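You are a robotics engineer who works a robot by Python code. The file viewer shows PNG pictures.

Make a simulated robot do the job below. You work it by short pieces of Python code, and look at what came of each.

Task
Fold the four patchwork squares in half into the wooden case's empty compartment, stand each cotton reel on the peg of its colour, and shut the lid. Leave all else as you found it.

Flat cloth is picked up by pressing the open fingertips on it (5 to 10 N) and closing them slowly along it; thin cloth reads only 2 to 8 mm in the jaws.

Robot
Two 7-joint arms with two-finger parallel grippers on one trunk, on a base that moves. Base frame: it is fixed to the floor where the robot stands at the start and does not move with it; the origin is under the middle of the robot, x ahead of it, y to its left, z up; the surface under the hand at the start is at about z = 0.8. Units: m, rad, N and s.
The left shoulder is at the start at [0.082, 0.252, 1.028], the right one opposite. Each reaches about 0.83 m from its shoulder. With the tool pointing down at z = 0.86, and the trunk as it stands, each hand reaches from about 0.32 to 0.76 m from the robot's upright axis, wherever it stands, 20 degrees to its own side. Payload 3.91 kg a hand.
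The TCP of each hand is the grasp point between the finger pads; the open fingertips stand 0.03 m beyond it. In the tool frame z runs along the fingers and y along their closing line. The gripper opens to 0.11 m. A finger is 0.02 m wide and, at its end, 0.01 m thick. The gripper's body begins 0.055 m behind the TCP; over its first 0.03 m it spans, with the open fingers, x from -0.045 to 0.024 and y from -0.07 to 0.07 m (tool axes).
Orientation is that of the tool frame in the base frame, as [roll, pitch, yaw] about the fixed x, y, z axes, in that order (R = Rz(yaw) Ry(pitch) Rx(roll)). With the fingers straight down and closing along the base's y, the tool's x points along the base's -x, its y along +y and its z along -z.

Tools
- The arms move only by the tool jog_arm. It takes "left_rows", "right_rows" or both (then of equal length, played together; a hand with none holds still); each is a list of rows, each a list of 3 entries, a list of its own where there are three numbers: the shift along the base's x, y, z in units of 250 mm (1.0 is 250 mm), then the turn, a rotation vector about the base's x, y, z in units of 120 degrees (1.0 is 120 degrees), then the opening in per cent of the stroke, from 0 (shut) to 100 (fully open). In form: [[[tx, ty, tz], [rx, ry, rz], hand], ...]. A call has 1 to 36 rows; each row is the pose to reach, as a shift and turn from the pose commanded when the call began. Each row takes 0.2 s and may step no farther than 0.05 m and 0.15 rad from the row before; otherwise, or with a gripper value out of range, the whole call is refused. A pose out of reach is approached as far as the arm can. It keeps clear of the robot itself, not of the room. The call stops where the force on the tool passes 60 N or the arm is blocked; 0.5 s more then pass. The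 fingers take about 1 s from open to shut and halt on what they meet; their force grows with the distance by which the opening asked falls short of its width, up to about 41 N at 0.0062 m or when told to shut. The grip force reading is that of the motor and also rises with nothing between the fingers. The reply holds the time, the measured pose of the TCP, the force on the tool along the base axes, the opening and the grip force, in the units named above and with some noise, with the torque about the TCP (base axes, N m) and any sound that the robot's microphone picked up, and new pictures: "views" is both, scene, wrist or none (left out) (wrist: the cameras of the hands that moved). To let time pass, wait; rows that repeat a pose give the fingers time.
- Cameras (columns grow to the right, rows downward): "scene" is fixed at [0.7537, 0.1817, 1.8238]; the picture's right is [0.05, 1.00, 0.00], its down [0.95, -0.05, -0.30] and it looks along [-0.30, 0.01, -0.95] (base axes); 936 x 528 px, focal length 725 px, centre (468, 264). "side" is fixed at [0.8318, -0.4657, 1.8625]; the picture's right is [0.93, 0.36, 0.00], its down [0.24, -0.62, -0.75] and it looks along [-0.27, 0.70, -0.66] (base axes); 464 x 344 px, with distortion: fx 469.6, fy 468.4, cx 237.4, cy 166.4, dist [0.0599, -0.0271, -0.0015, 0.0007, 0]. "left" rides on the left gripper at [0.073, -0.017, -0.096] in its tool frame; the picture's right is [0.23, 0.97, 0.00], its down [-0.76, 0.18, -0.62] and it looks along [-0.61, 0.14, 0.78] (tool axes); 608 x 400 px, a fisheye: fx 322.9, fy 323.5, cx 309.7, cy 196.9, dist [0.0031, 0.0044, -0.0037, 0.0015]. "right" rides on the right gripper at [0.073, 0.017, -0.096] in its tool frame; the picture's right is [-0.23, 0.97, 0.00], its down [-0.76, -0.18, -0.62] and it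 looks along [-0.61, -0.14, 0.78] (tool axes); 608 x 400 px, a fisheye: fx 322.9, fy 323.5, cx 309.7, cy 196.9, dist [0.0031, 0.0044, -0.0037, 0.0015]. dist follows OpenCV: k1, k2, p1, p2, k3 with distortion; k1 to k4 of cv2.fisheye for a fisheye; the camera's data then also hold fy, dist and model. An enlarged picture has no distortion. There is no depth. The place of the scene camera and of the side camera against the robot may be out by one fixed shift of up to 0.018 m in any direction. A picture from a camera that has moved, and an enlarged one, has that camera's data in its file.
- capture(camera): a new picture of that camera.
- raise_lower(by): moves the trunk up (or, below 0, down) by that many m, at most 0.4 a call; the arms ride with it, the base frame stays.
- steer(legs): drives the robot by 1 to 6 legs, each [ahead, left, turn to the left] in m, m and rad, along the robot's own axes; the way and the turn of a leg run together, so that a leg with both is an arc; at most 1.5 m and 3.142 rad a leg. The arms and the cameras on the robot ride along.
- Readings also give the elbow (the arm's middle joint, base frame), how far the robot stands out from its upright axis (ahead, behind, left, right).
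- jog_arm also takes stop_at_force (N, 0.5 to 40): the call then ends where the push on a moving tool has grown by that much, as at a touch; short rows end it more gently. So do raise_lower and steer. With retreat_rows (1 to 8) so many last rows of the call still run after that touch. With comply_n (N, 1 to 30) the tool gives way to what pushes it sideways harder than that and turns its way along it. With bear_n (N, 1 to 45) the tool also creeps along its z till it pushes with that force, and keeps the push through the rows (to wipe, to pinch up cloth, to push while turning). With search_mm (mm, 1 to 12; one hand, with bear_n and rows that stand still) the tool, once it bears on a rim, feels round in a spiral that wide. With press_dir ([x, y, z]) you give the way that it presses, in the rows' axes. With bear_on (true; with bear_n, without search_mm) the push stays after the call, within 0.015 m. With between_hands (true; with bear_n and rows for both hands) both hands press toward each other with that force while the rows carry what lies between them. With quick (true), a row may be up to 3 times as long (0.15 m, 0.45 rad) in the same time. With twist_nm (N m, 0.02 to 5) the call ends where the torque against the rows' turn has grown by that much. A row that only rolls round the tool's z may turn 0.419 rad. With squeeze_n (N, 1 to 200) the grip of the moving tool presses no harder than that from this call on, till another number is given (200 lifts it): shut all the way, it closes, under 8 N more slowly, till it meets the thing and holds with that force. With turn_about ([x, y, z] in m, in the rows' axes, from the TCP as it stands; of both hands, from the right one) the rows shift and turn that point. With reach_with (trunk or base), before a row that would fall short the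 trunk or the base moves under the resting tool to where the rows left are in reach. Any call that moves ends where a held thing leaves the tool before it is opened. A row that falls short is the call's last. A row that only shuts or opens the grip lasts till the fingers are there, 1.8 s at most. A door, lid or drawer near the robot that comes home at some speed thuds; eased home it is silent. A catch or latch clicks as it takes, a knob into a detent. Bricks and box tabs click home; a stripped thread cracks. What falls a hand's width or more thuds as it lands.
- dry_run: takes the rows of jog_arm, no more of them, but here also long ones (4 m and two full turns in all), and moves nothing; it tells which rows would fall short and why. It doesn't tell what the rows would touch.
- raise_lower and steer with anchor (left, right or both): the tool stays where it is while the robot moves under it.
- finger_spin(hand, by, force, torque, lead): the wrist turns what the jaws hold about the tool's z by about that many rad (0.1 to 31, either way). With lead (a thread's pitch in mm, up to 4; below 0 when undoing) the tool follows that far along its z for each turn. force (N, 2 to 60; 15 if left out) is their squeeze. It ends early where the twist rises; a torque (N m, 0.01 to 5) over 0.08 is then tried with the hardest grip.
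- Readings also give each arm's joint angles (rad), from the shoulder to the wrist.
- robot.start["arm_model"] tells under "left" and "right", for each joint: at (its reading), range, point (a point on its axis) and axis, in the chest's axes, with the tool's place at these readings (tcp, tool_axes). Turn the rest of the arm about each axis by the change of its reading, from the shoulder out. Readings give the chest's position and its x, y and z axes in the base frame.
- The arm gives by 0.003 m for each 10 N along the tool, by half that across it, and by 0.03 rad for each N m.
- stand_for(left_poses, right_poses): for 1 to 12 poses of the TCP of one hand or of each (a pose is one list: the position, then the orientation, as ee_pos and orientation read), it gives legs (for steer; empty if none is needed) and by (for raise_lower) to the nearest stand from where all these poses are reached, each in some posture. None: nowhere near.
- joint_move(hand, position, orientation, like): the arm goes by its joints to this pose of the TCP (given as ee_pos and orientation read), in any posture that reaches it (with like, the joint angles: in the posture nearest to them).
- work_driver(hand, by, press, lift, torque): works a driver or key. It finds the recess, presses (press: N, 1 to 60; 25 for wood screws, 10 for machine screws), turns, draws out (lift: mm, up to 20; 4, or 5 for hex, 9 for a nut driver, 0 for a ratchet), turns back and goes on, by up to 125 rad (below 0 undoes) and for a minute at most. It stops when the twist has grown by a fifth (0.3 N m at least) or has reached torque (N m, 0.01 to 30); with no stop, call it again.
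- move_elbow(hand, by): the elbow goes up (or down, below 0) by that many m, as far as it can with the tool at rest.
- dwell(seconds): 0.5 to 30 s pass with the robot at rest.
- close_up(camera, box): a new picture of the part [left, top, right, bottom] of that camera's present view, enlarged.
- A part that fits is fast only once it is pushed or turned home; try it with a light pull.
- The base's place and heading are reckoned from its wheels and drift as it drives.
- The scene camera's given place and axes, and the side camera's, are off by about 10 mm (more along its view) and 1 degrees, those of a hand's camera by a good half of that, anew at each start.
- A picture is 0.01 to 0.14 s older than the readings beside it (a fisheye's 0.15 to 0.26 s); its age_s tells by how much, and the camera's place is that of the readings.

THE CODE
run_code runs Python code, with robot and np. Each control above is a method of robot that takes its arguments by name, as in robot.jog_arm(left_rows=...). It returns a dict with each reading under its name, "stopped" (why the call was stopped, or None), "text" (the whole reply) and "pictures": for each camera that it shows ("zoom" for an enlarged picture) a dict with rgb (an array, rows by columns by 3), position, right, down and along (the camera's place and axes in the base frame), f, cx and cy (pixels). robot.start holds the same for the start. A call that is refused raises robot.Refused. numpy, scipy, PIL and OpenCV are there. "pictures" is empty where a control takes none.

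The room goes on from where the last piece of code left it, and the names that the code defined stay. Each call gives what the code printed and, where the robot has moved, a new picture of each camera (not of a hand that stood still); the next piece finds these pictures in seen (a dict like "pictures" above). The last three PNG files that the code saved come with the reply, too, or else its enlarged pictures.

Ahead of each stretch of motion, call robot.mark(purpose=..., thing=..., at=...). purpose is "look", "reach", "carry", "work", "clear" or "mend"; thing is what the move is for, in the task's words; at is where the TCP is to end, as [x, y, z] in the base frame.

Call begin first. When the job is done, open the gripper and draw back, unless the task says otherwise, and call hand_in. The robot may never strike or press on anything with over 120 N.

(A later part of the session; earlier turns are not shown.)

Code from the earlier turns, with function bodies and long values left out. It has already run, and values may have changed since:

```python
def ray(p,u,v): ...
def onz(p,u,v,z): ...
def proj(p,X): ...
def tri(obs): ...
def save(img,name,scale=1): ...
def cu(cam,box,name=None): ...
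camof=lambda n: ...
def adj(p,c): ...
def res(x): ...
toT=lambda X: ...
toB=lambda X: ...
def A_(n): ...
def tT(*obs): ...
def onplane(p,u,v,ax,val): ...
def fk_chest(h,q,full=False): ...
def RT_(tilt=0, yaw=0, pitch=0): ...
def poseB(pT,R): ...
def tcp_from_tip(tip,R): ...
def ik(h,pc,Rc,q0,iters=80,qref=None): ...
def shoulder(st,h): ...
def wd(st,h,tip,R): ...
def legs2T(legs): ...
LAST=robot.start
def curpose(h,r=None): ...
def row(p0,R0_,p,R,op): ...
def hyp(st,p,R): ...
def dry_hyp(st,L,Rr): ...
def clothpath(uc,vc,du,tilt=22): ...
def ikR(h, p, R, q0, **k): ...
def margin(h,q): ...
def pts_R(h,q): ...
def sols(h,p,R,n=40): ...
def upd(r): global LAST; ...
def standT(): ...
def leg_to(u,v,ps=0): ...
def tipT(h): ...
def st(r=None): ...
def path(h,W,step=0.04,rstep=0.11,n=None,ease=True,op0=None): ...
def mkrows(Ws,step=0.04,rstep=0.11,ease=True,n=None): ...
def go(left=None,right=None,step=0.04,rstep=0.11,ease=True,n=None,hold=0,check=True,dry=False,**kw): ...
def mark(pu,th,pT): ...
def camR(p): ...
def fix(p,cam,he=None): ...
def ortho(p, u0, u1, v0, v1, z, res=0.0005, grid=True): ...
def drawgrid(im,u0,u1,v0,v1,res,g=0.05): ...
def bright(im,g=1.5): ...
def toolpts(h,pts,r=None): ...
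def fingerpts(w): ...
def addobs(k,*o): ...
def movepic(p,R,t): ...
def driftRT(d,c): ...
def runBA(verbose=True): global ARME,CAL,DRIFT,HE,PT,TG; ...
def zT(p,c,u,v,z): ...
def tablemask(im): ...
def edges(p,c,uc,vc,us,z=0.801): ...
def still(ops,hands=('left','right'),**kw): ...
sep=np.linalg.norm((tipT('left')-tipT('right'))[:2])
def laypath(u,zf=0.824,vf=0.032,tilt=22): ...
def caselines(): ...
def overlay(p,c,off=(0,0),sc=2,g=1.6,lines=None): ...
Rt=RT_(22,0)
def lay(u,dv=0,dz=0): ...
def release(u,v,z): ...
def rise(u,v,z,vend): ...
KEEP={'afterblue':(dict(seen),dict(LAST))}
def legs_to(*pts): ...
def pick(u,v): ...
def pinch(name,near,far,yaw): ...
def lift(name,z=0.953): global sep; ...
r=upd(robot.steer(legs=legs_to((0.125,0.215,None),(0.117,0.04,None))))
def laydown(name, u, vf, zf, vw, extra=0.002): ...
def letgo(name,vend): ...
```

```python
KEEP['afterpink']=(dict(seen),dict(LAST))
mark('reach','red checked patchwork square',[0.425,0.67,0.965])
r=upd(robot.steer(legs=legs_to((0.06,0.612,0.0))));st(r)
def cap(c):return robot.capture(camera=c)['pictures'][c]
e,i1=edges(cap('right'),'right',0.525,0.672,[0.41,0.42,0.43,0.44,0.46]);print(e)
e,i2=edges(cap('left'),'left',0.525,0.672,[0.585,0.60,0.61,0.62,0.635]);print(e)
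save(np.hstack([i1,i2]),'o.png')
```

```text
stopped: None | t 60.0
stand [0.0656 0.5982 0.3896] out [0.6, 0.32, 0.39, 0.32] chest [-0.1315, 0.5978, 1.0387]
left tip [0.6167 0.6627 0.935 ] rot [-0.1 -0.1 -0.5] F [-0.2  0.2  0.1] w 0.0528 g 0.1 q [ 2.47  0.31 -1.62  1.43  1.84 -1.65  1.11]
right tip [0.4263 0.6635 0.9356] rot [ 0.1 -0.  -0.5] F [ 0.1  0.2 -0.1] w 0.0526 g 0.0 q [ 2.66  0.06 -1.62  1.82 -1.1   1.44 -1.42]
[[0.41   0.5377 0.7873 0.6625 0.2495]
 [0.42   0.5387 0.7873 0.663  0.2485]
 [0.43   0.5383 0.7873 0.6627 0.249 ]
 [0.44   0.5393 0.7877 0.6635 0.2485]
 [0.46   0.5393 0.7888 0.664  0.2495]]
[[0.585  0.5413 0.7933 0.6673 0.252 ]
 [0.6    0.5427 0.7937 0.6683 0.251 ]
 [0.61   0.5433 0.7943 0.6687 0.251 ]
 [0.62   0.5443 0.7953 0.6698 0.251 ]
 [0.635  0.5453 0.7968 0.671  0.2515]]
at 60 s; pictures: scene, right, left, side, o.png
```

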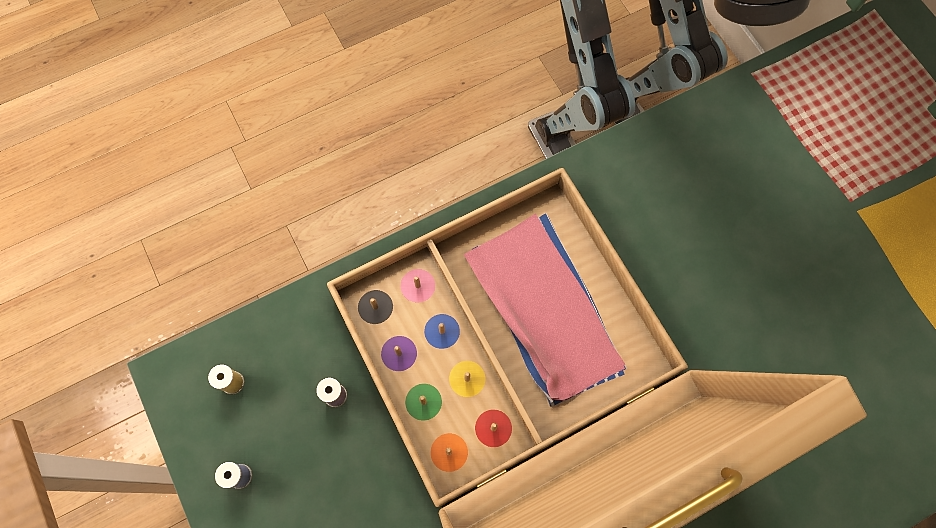

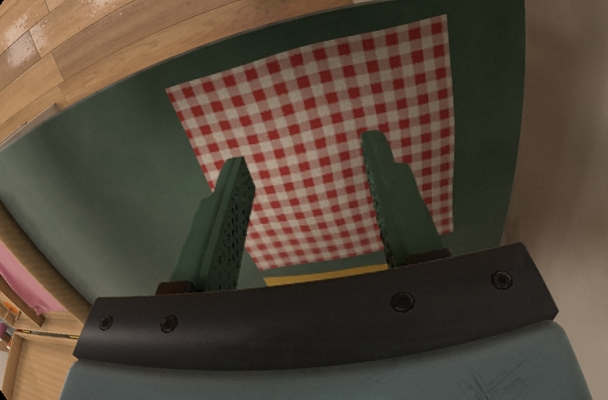

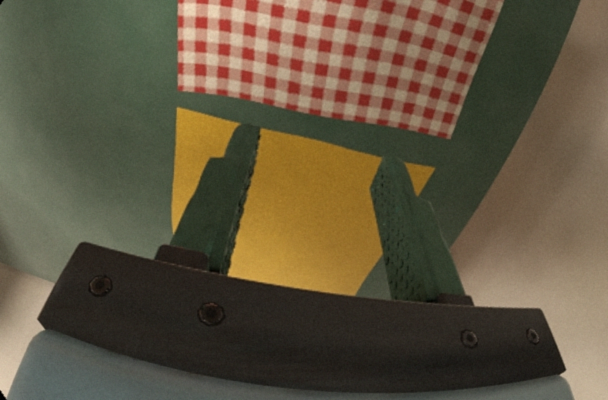

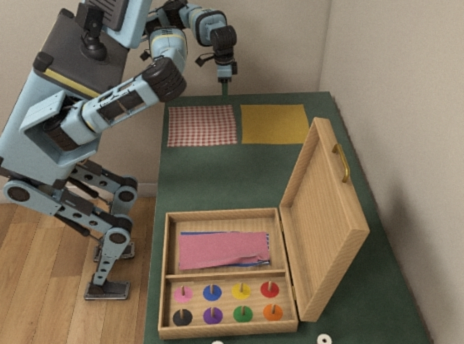

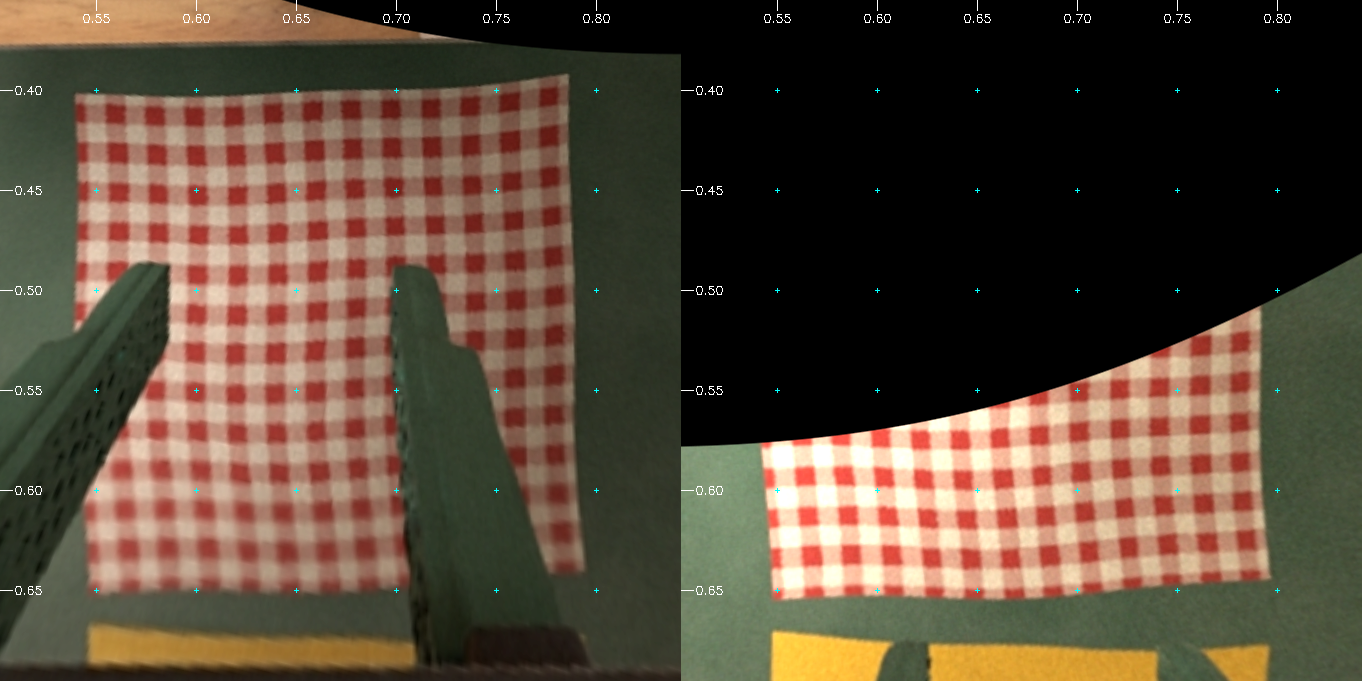

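```python
def pinch(name,near,far,yaw,o=40):
    R=RT_(0,yaw)
    mark('reach',name,[near[0],near[1],0.831])
    r=go(left=[([far[0],far[1],0.845],R,o),([far[0],far[1],0.807],R,o)],right=[([near[0],near[1],0.844],R,o),([near[0],near[1],0.8055],R,o)],step=0.03);st(r)
    mark('work',name,[near[0],near[1],0.831])
    r=still([o]*5+list(np.linspace(o,0,8)[1:])+[0,0],bear_n=7);st(r)
    p=cu('right',[80,30,560,300],'t1');save(bright(p['rgb'],2),'a.png',1.5)
    p=cu('left',[80,0,560,300],'t1');save(bright(p['rgb'],2),'b.png',1.5)
pinch('red checked patchwork square',(0.432,0.663),(0.622,0.6695),1.9)
```

```text
stopped: None | t 61.8
stand [0.0657 0.598  0.3896] out [0.6, 0.32, 0.4, 0.31] chest [-0.1306, 0.5972, 1.0373]
left tip [0.6221 0.6688 0.8068] rot [0.3 0.  1.8] F [-0.3 -0.1  0.2] w 0.0428 g 0.0 q [ 2.29  0.34 -1.74  1.5   1.69 -1.46  1.17]
right tip [0.4322 0.6624 0.8048] rot [0.  0.2 1.8] F [ 0.1 -0.4  0.1] w 0.0436 g 0.2 q [ 2.47  0.02 -1.83  1.88 -1.35  1.25 -1.39]
stopped: None | t 66.7
stand [0.0657 0.598  0.3896] out [0.6, 0.32, 0.4, 0.31] chest [-0.131, 0.5967, 1.0374]
left tip [0.6225 0.6677 0.8024] rot [-0.3 -0.2  1.9] F [ 0.9 -1.7  7.5] w 0.0017 g 40.9 q [ 2.28  0.34 -1.74  1.5   1.68 -1.44  1.17]
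right tip [0.4321 0.6623 0.8008] rot [-0.  -0.3  1.7] F [ 0.7 -0.3  6.5] w 0.0017 g 39.6 q [ 2.46  0.01 -1.84  1.88 -1.36  1.24 -1.37]
at 67 s; pictures: scene, right, left, side, a.png, b.png
```

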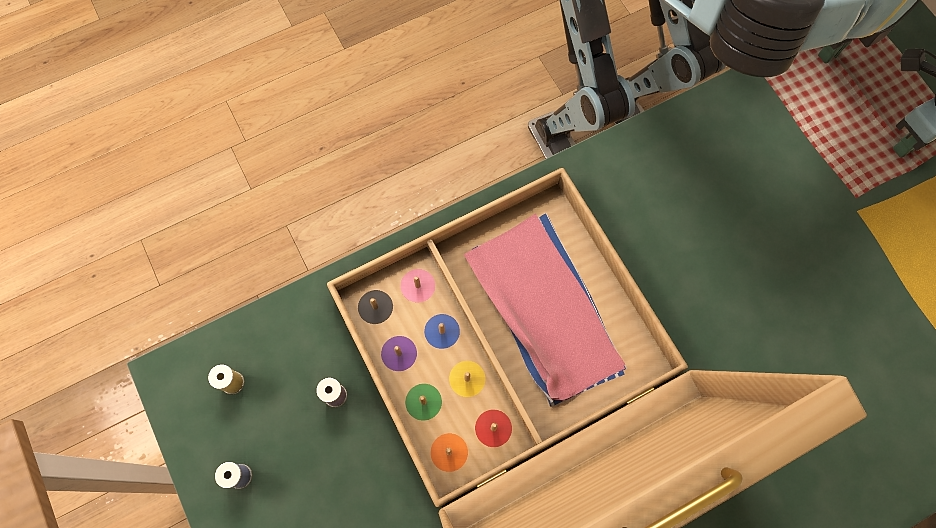

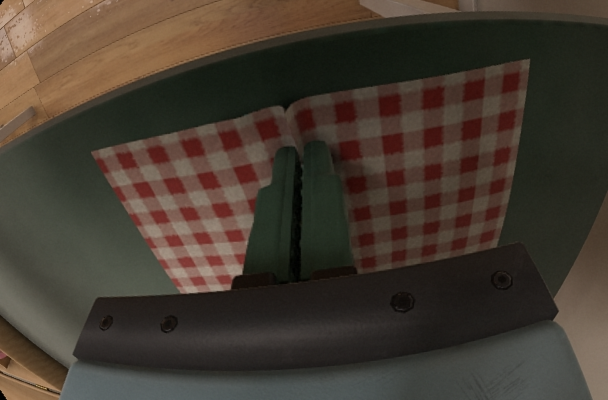

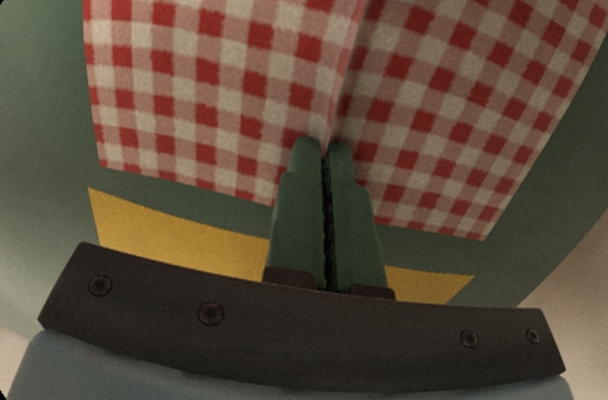

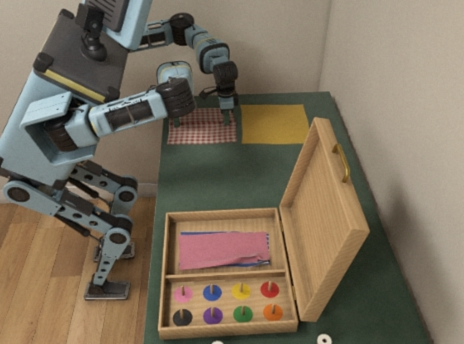

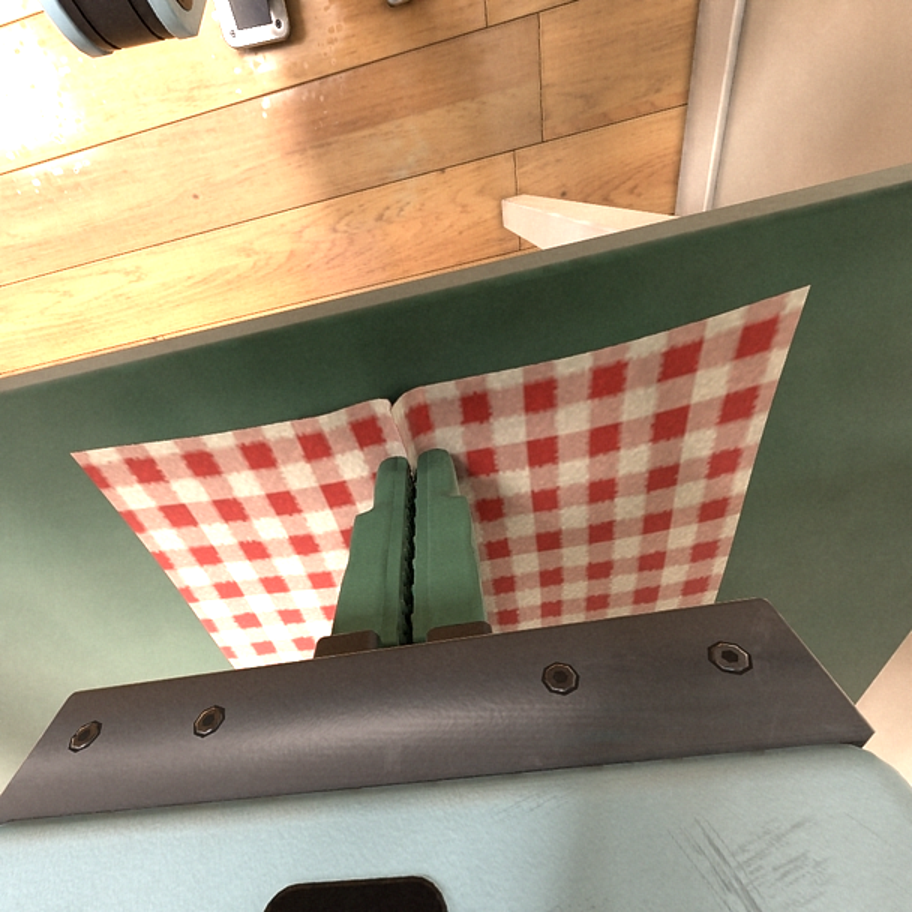

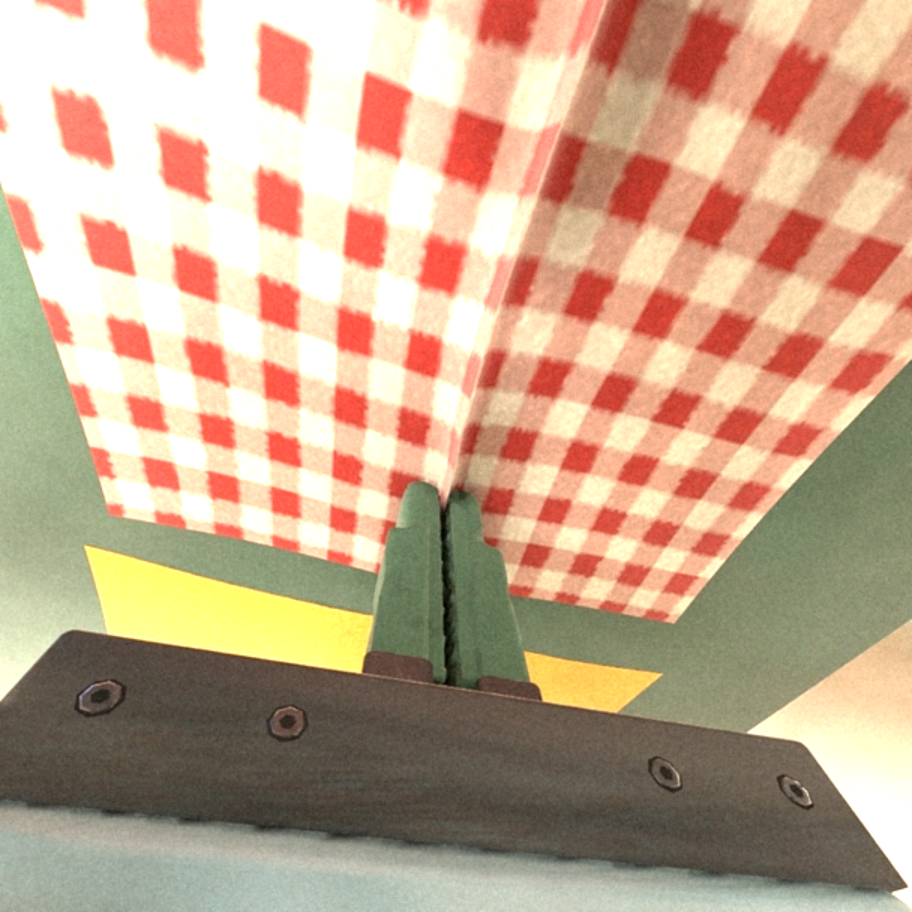

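```python
print(zT(seen['right'],'right',91,151,.801),zT(seen['right'],'right',529,59,.801),zT(seen['left'],'left',100,166,.801),zT(seen['left'],'left',484,240,.801))
lift('red checked patchwork square',0.957)
```

```text
[0.4003 0.5548 0.801 ] [0.3935 0.7707 0.801 ] [0.6553 0.5592 0.801 ] [0.6471 0.7777 0.801 ]
stopped: None | t 69.3
stand [0.0657 0.598  0.3896] out [0.61, 0.32, 0.38, 0.32] chest [-0.1308, 0.5972, 1.0384]
left tip [0.6256 0.7376 0.9545] rot [22.3  0.4  0.4] F [-0.3  0.   0.3] w 0.0017 g 41.3 q [ 2.6   0.25 -1.83  1.36  1.82 -1.86  1.02]
right tip [0.4358 0.7353 0.9543] rot [21.9  0.6  0.8] F [ 0.9 -0.3  0. ] w 0.0017 g 39.9 q [ 2.56  0.09 -1.54  1.81 -1.23  1.17 -1.43]
at 69 s; pictures: scene, right, left, side, a.png
```

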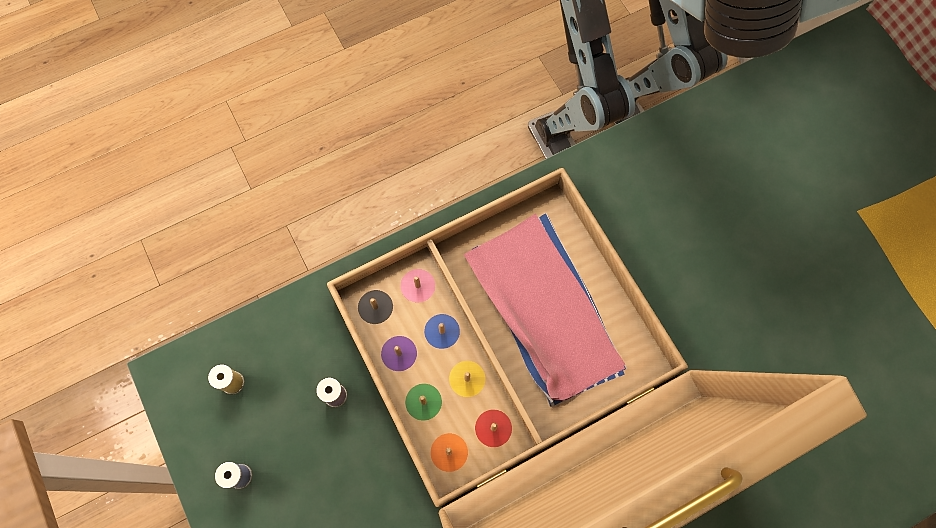

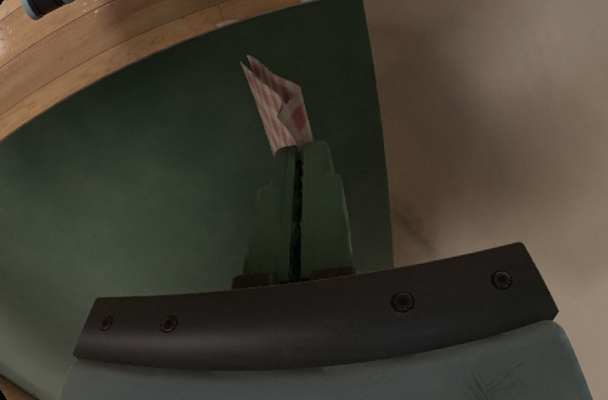

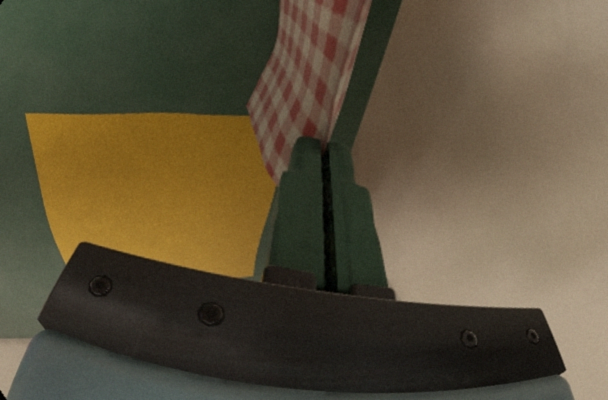

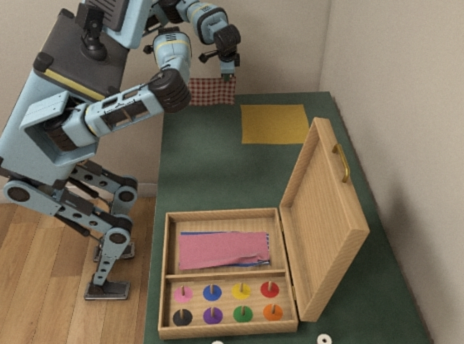

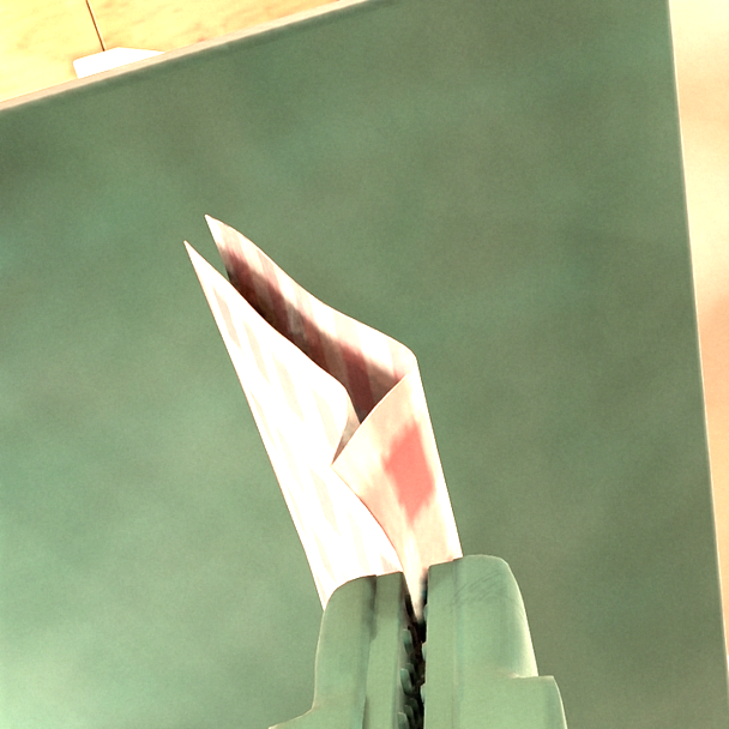

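```python
mark('carry','red checked patchwork square',[0.488,0.17,0.982])
r=upd(robot.steer(legs=legs_to((0.117,0.035,None))));st(r)
save(overlay(cap('right'),'right',(-0.003,-0.004)),'a.png');save(overlay(cap('left'),'left',(-0.003,-0.004)),'b.png')
```

```text
stopped: None | t 75.0
stand [0.1135 0.0469 0.5042] out [0.61, 0.32, 0.38, 0.32] chest [0.1434, 0.119, 1.0384]
left tip [0.6748 0.1934 0.9539] rot [22.2  0.6  0.8] F [-0.7  0.1  0.4] w 0.0017 g 41.0 q [ 2.6   0.25 -1.83  1.35  1.82 -1.86  1.02]
right tip [0.4847 0.1892 0.9543] rot [21.9  0.7  1.3] F [ 0.5 -0.2  0.1] w 0.0017 g 39.7 q [ 2.56  0.09 -1.54  1.81 -1.23  1.17 -1.43]
at 76 s; pictures: scene, right, left, side, a.png, b.png
```

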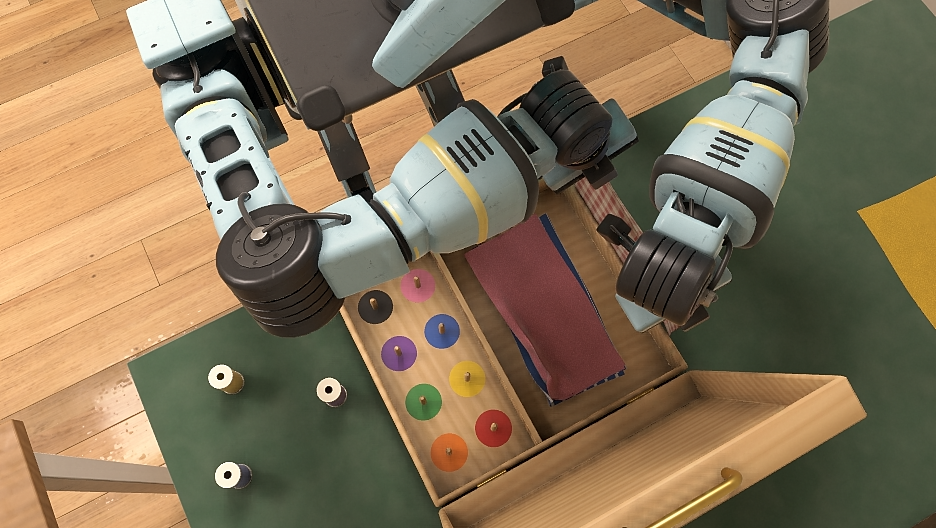

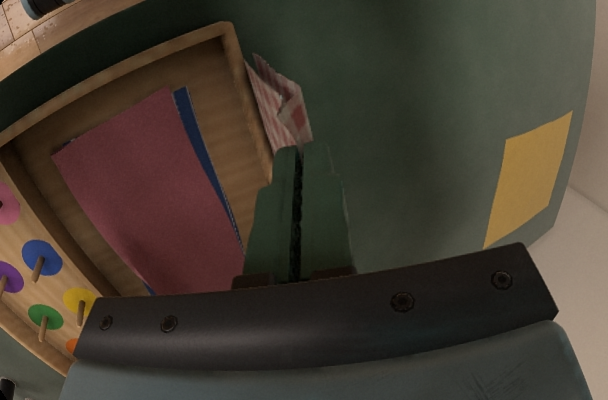

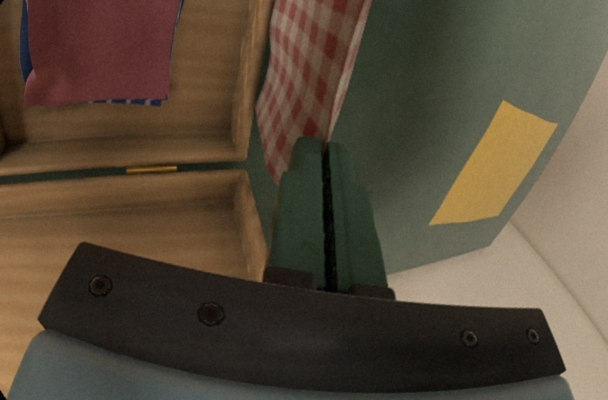

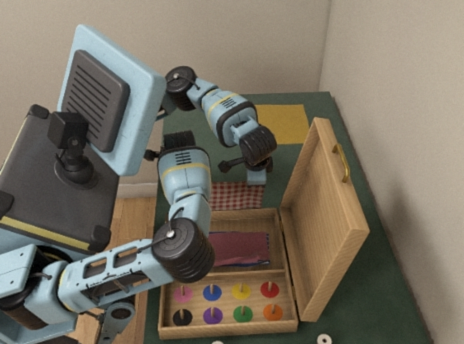

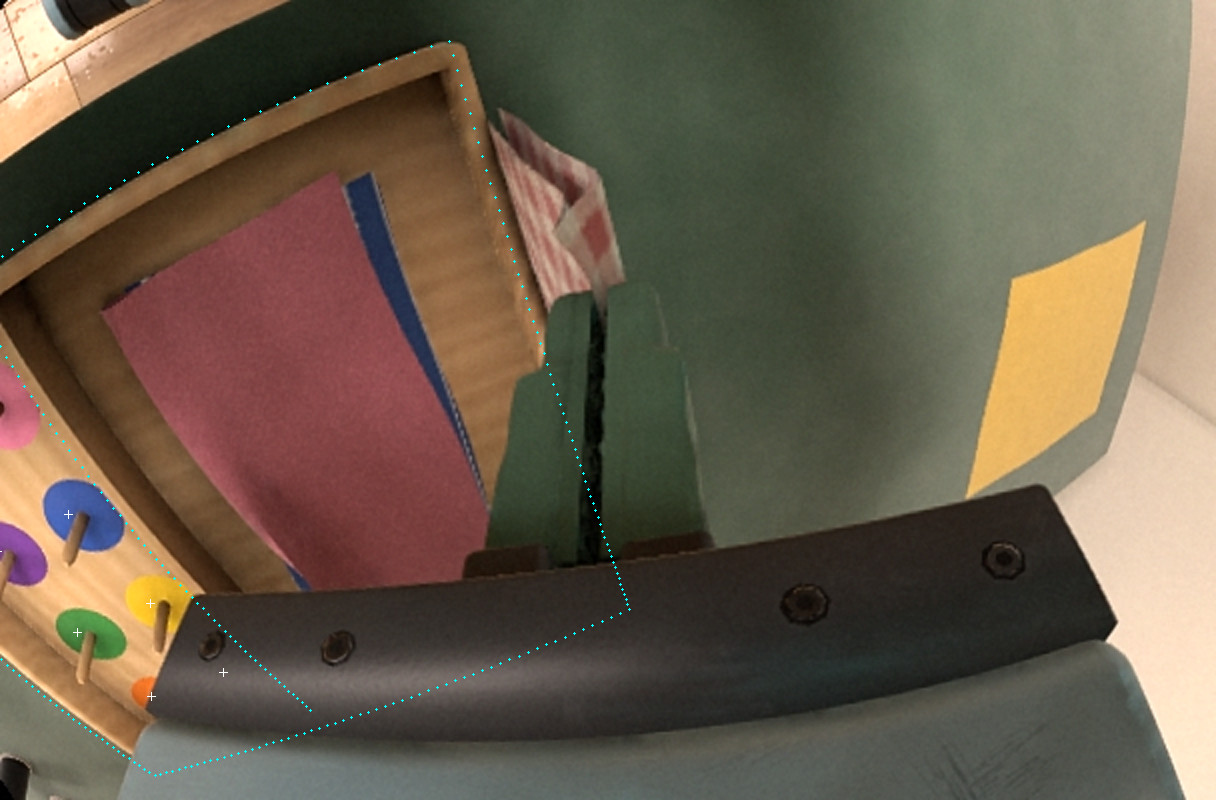

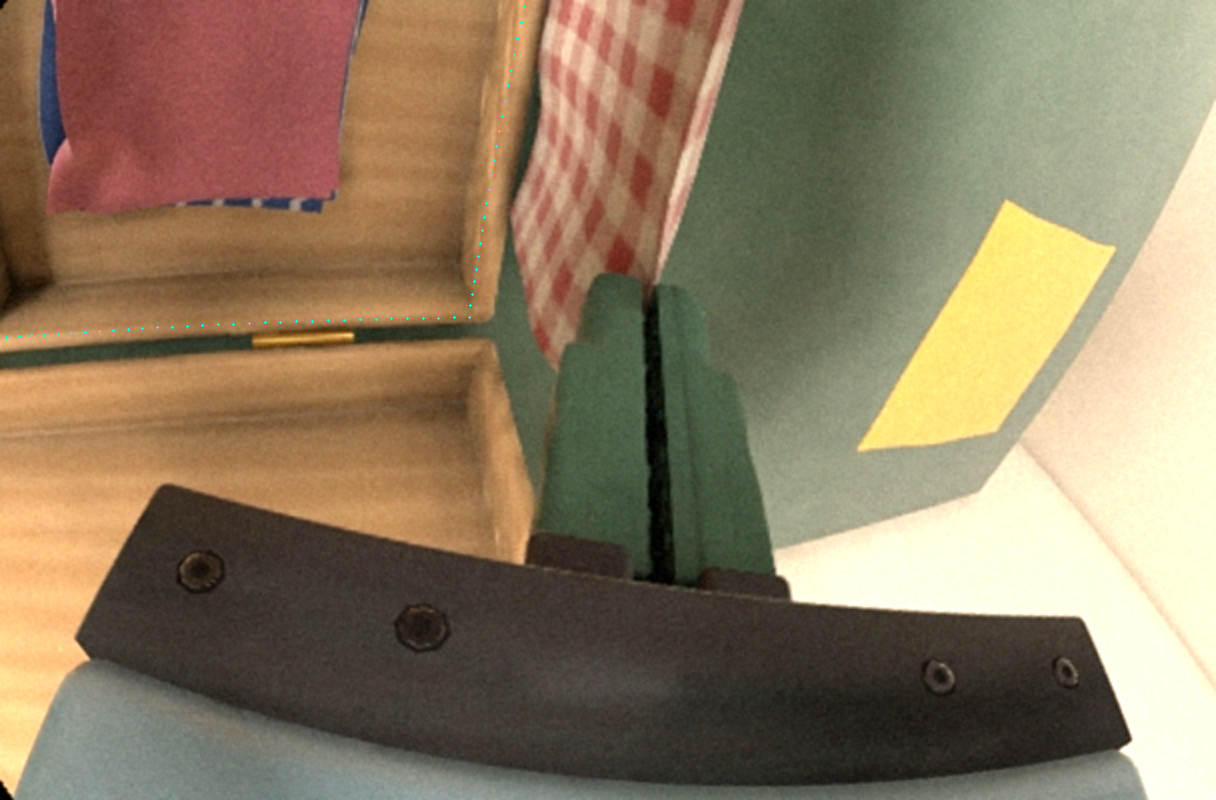

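```python
laydown('red checked patchwork square',0.489,0.038,0.838,0.192,extra=0.001)
```

```text
stopped: None | t 78.9
stand [0.1136 0.0468 0.5042] out [0.61, 0.32, 0.32, 0.47] chest [0.1434, 0.1189, 1.0385]
left tip [0.6803 0.0372 0.8394] rot [22.   0.2  0.3] F [-2.3 -0.2  0.3] w 0.0017 g 40.9 q [ 2.34 -0.2  -1.82  0.94  1.69 -1.79  1.08]
right tip [0.4893 0.0376 0.8378] rot [22.1  0.   0.1] F [ 2.2 -0.3 -0.1] w 0.0017 g 39.9 q [ 2.39  0.56 -1.74  2.25 -1.51  1.03 -1.44]
at 79 s; pictures: scene, right, left, side, b.png, a.png, c.png
```

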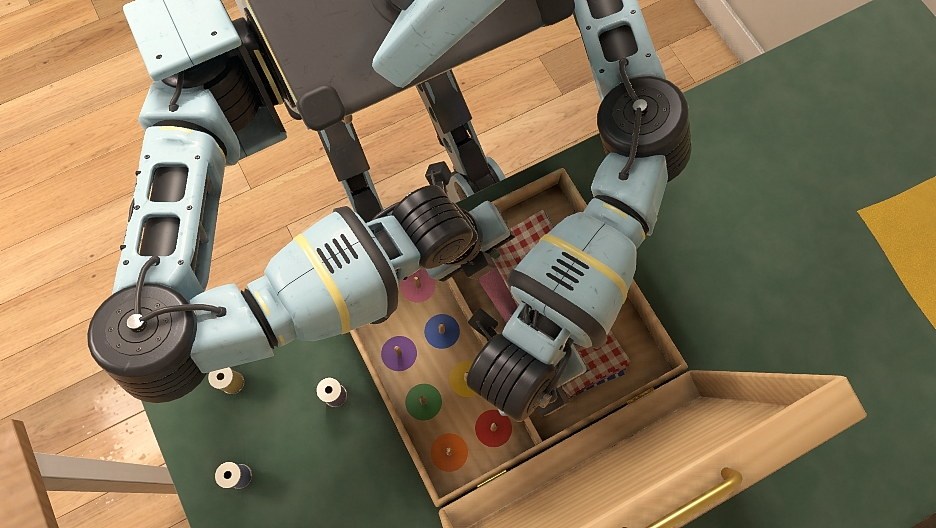

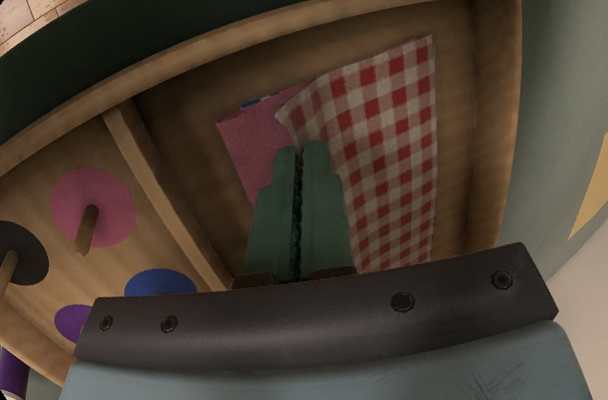

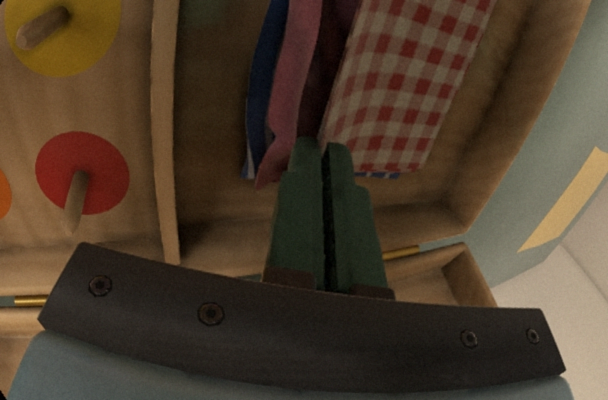

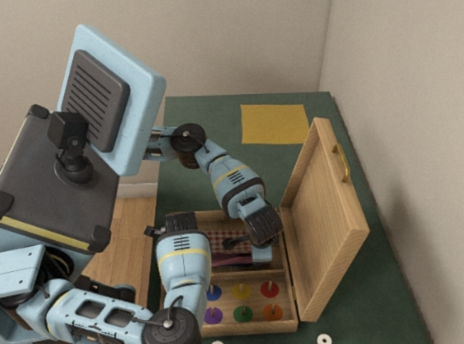

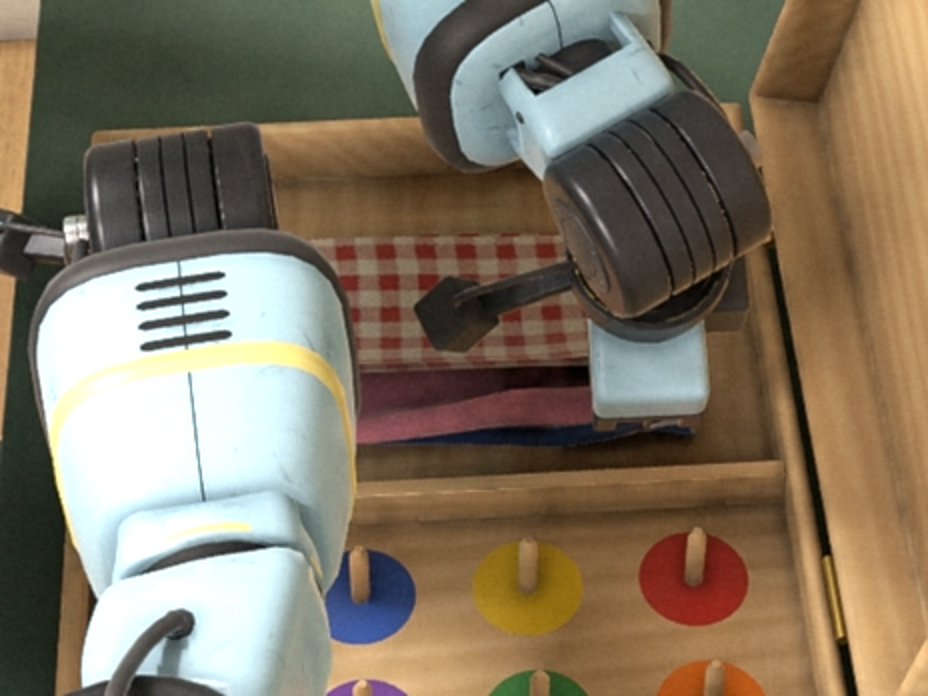

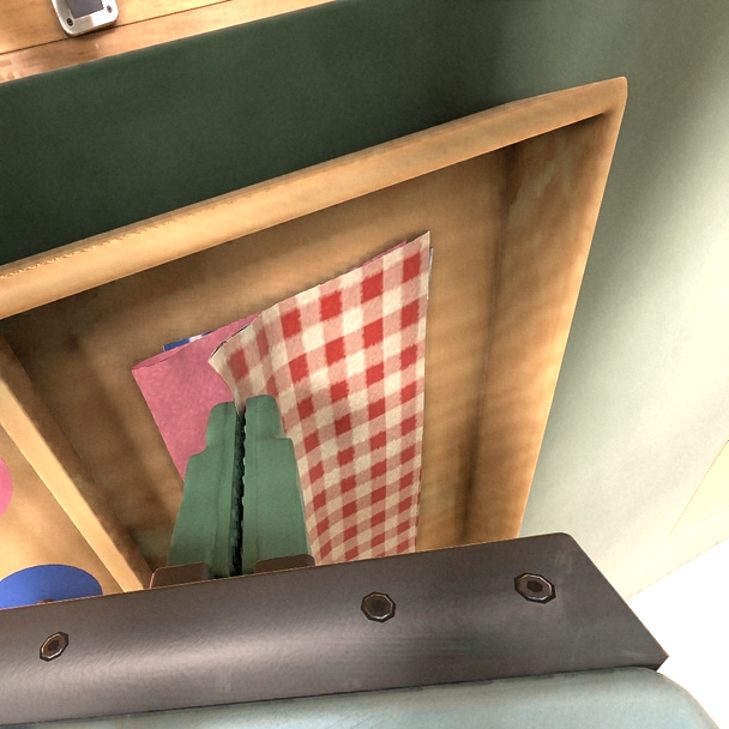

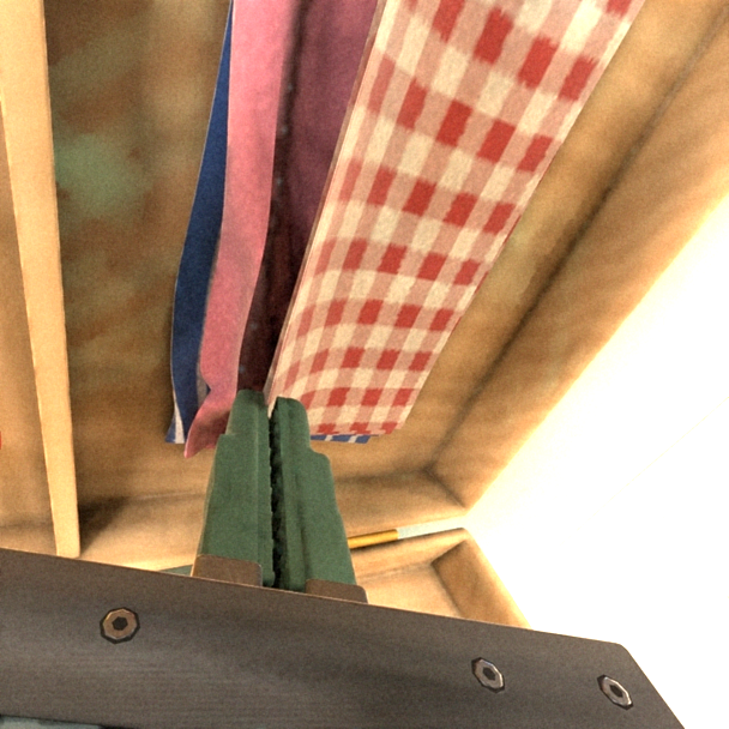

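```python
letgo('red checked patchwork square',0.112)
```

```text
stopped: None | t 82.4
stand [0.1135 0.0468 0.5042] out [0.62, 0.32, 0.38, 0.32] chest [0.143, 0.119, 1.039]
left tip [0.6802 0.1114 0.935 ] rot [ 0.   0.1 -0.1] F [0.2 0.2 0.1] w 0.0516 g 0.1 q [ 2.42  0.27 -1.57  1.35  1.8  -1.7   1.08]
right tip [0.4893 0.1118 0.9348] rot [-0.5 -0.2  0. ] F [ 0.1 -0.2 -0.3] w 0.0523 g 0.1 q [ 2.65  0.07 -1.64  1.79 -1.11  1.45 -1.46]
at 82 s; pictures: scene, right, left, side, a.png, b.png, c.png
```

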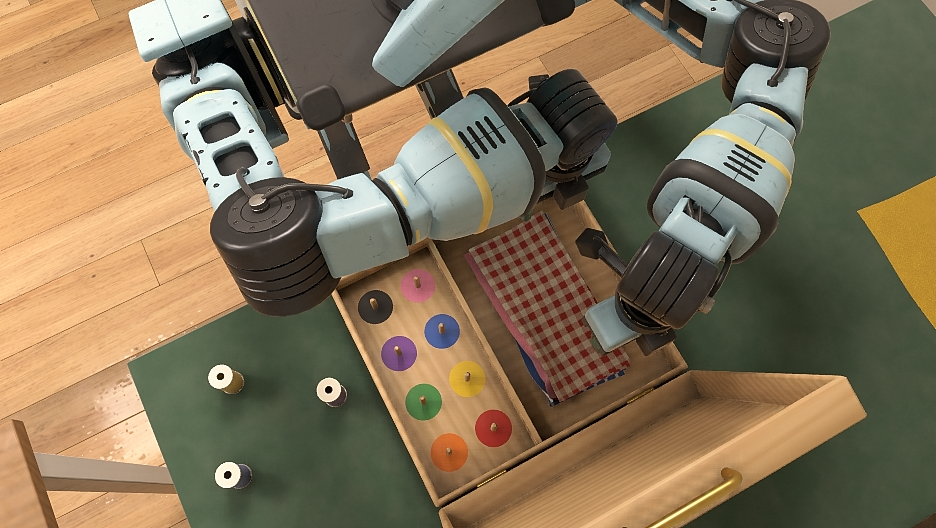

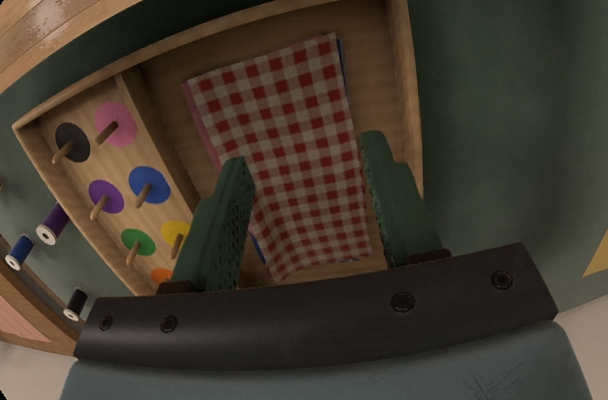

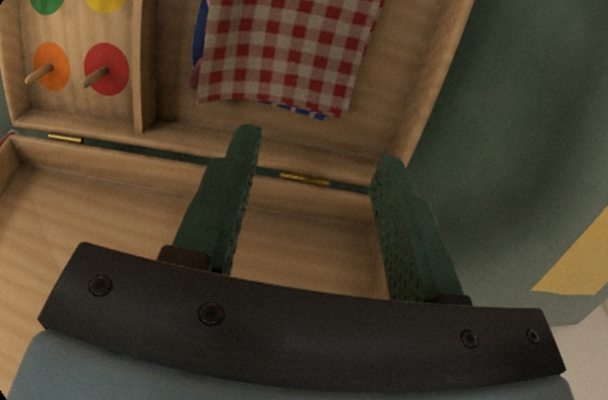

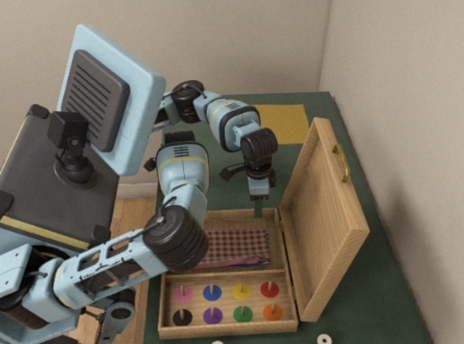

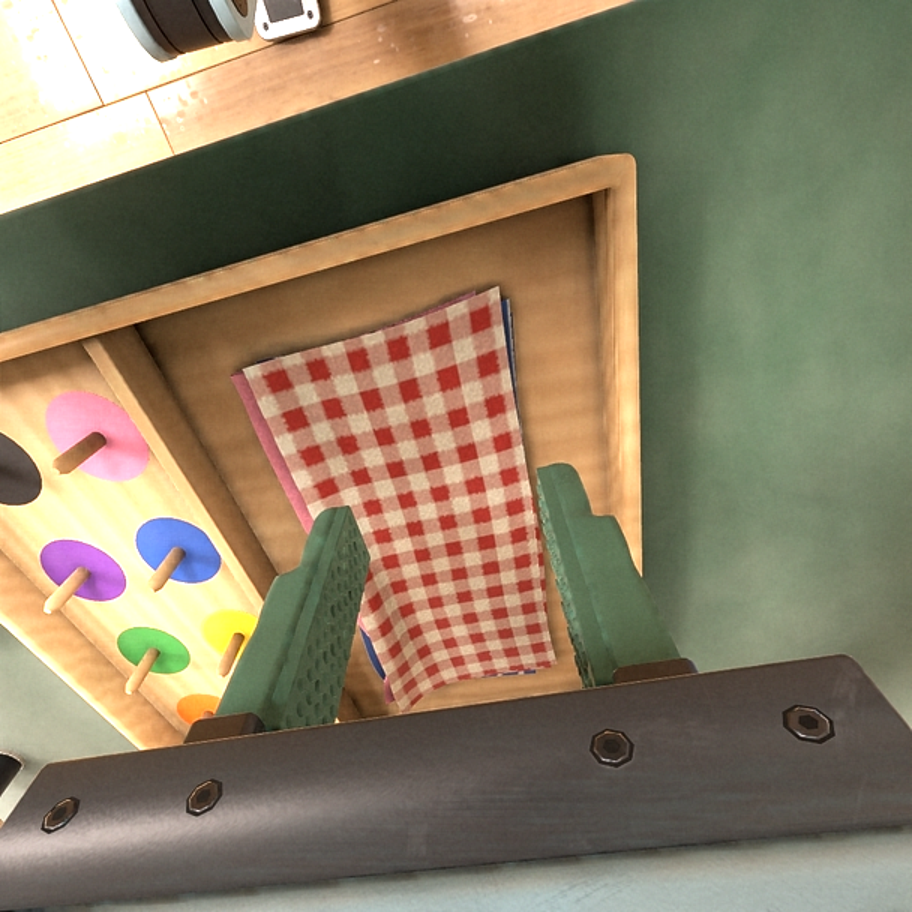

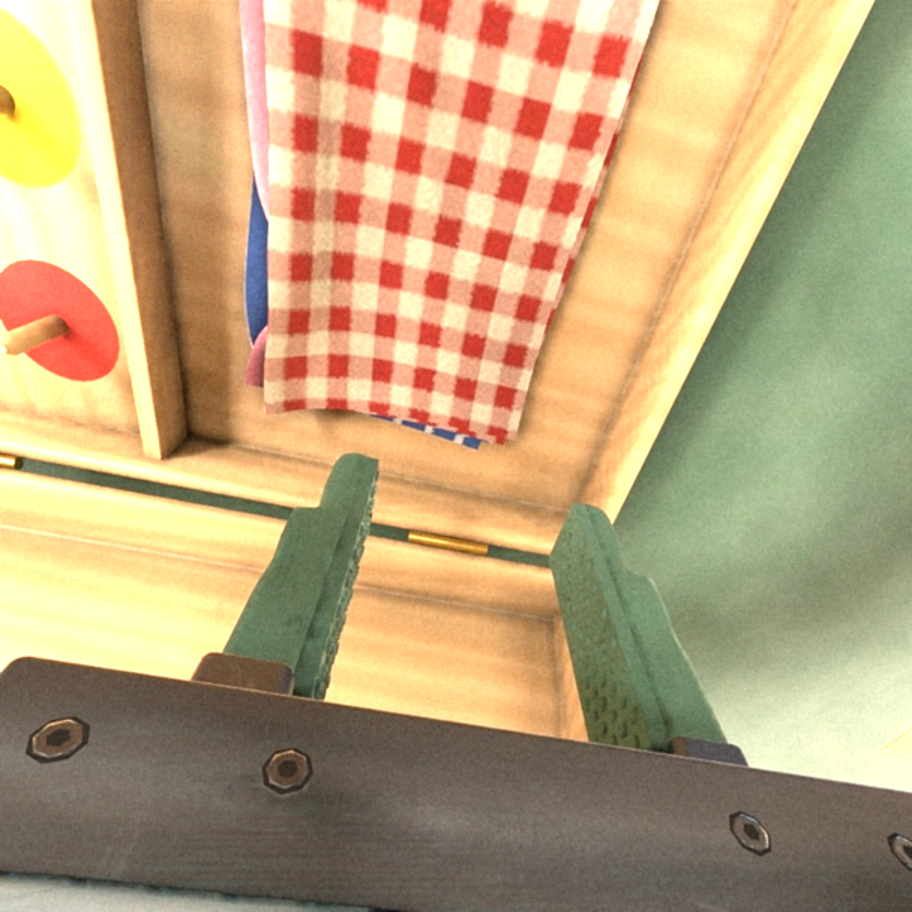

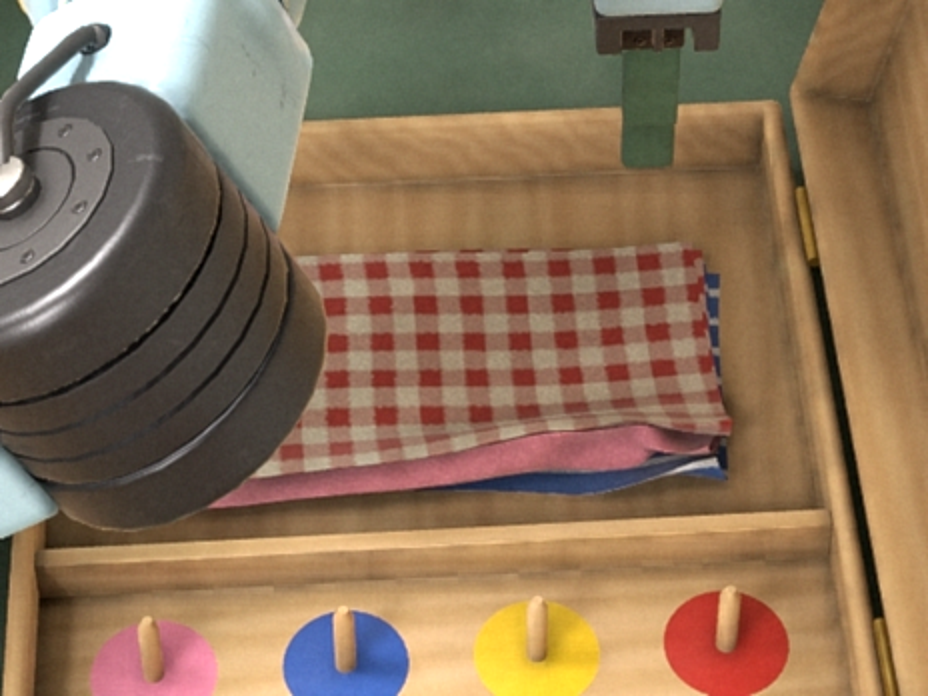

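```python
KEEP['afterred']=(dict(seen),dict(LAST))
mark('reach','yellow patchwork square',[0.61,0.665,0.965])
r=upd(robot.steer(legs=legs_to((0.12,0.21,None),(0.243,0.608,None))));st(r)
e,i1=edges(cap('right'),'right',0.80,0.667,[0.68,0.69,0.70,0.71,0.73]);print(e)
e,i2=edges(cap('left'),'left',0.80,0.667,[0.80,0.84,0.87,0.885,0.90,0.91]);print(e)
save(np.hstack([i1,i2]),'o.png')
```

```text
stopped: stopped in leg 2: the robot was blocked (the scanner: something stands in the base's way); the commanded pose is now the measured one | t 91.9
stand [0.232  0.5796 0.7334] out [0.62, 0.32, 0.38, 0.32] chest [0.0308, 0.6503, 1.039]
left tip [0.7988 0.6422 0.9349] rot [0.1 0.1 0. ] F [-0.1 -0.2  0.1] w 0.0516 g 0.0 q [ 2.42  0.27 -1.57  1.35  1.8  -1.7   1.08]
right tip [0.6081 0.6423 0.9346] rot [-0.4 -0.2  0. ] F [ 0.  -0.1 -0.2] w 0.0523 g 0.1 q [ 2.65  0.07 -1.64  1.79 -1.11  1.45 -1.46]
[[0.68   0.5627 0.7973 0.68   0.2345]
 [0.69   0.5627 0.7963 0.6795 0.2335]
 [0.7    0.5627 0.7957 0.6792 0.233 ]
 [0.71   0.5617 0.7957 0.6787 0.234 ]
 [0.73   0.5513 0.7953 0.6733 0.244 ]]
[[0.8    0.5403 0.7953 0.6678 0.255 ]
 [0.84   0.5397 0.7917 0.6657 0.252 ]
 [0.87   0.5407 0.7903 0.6655 0.2495]
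 [0.885  0.5407 0.7903 0.6655 0.2495]
 [0.9    0.5407    nan    nan    nan]
 [0.91   0.5403    nan    nan    nan]]
at 92 s; pictures: scene, right, left, side, o.png
```

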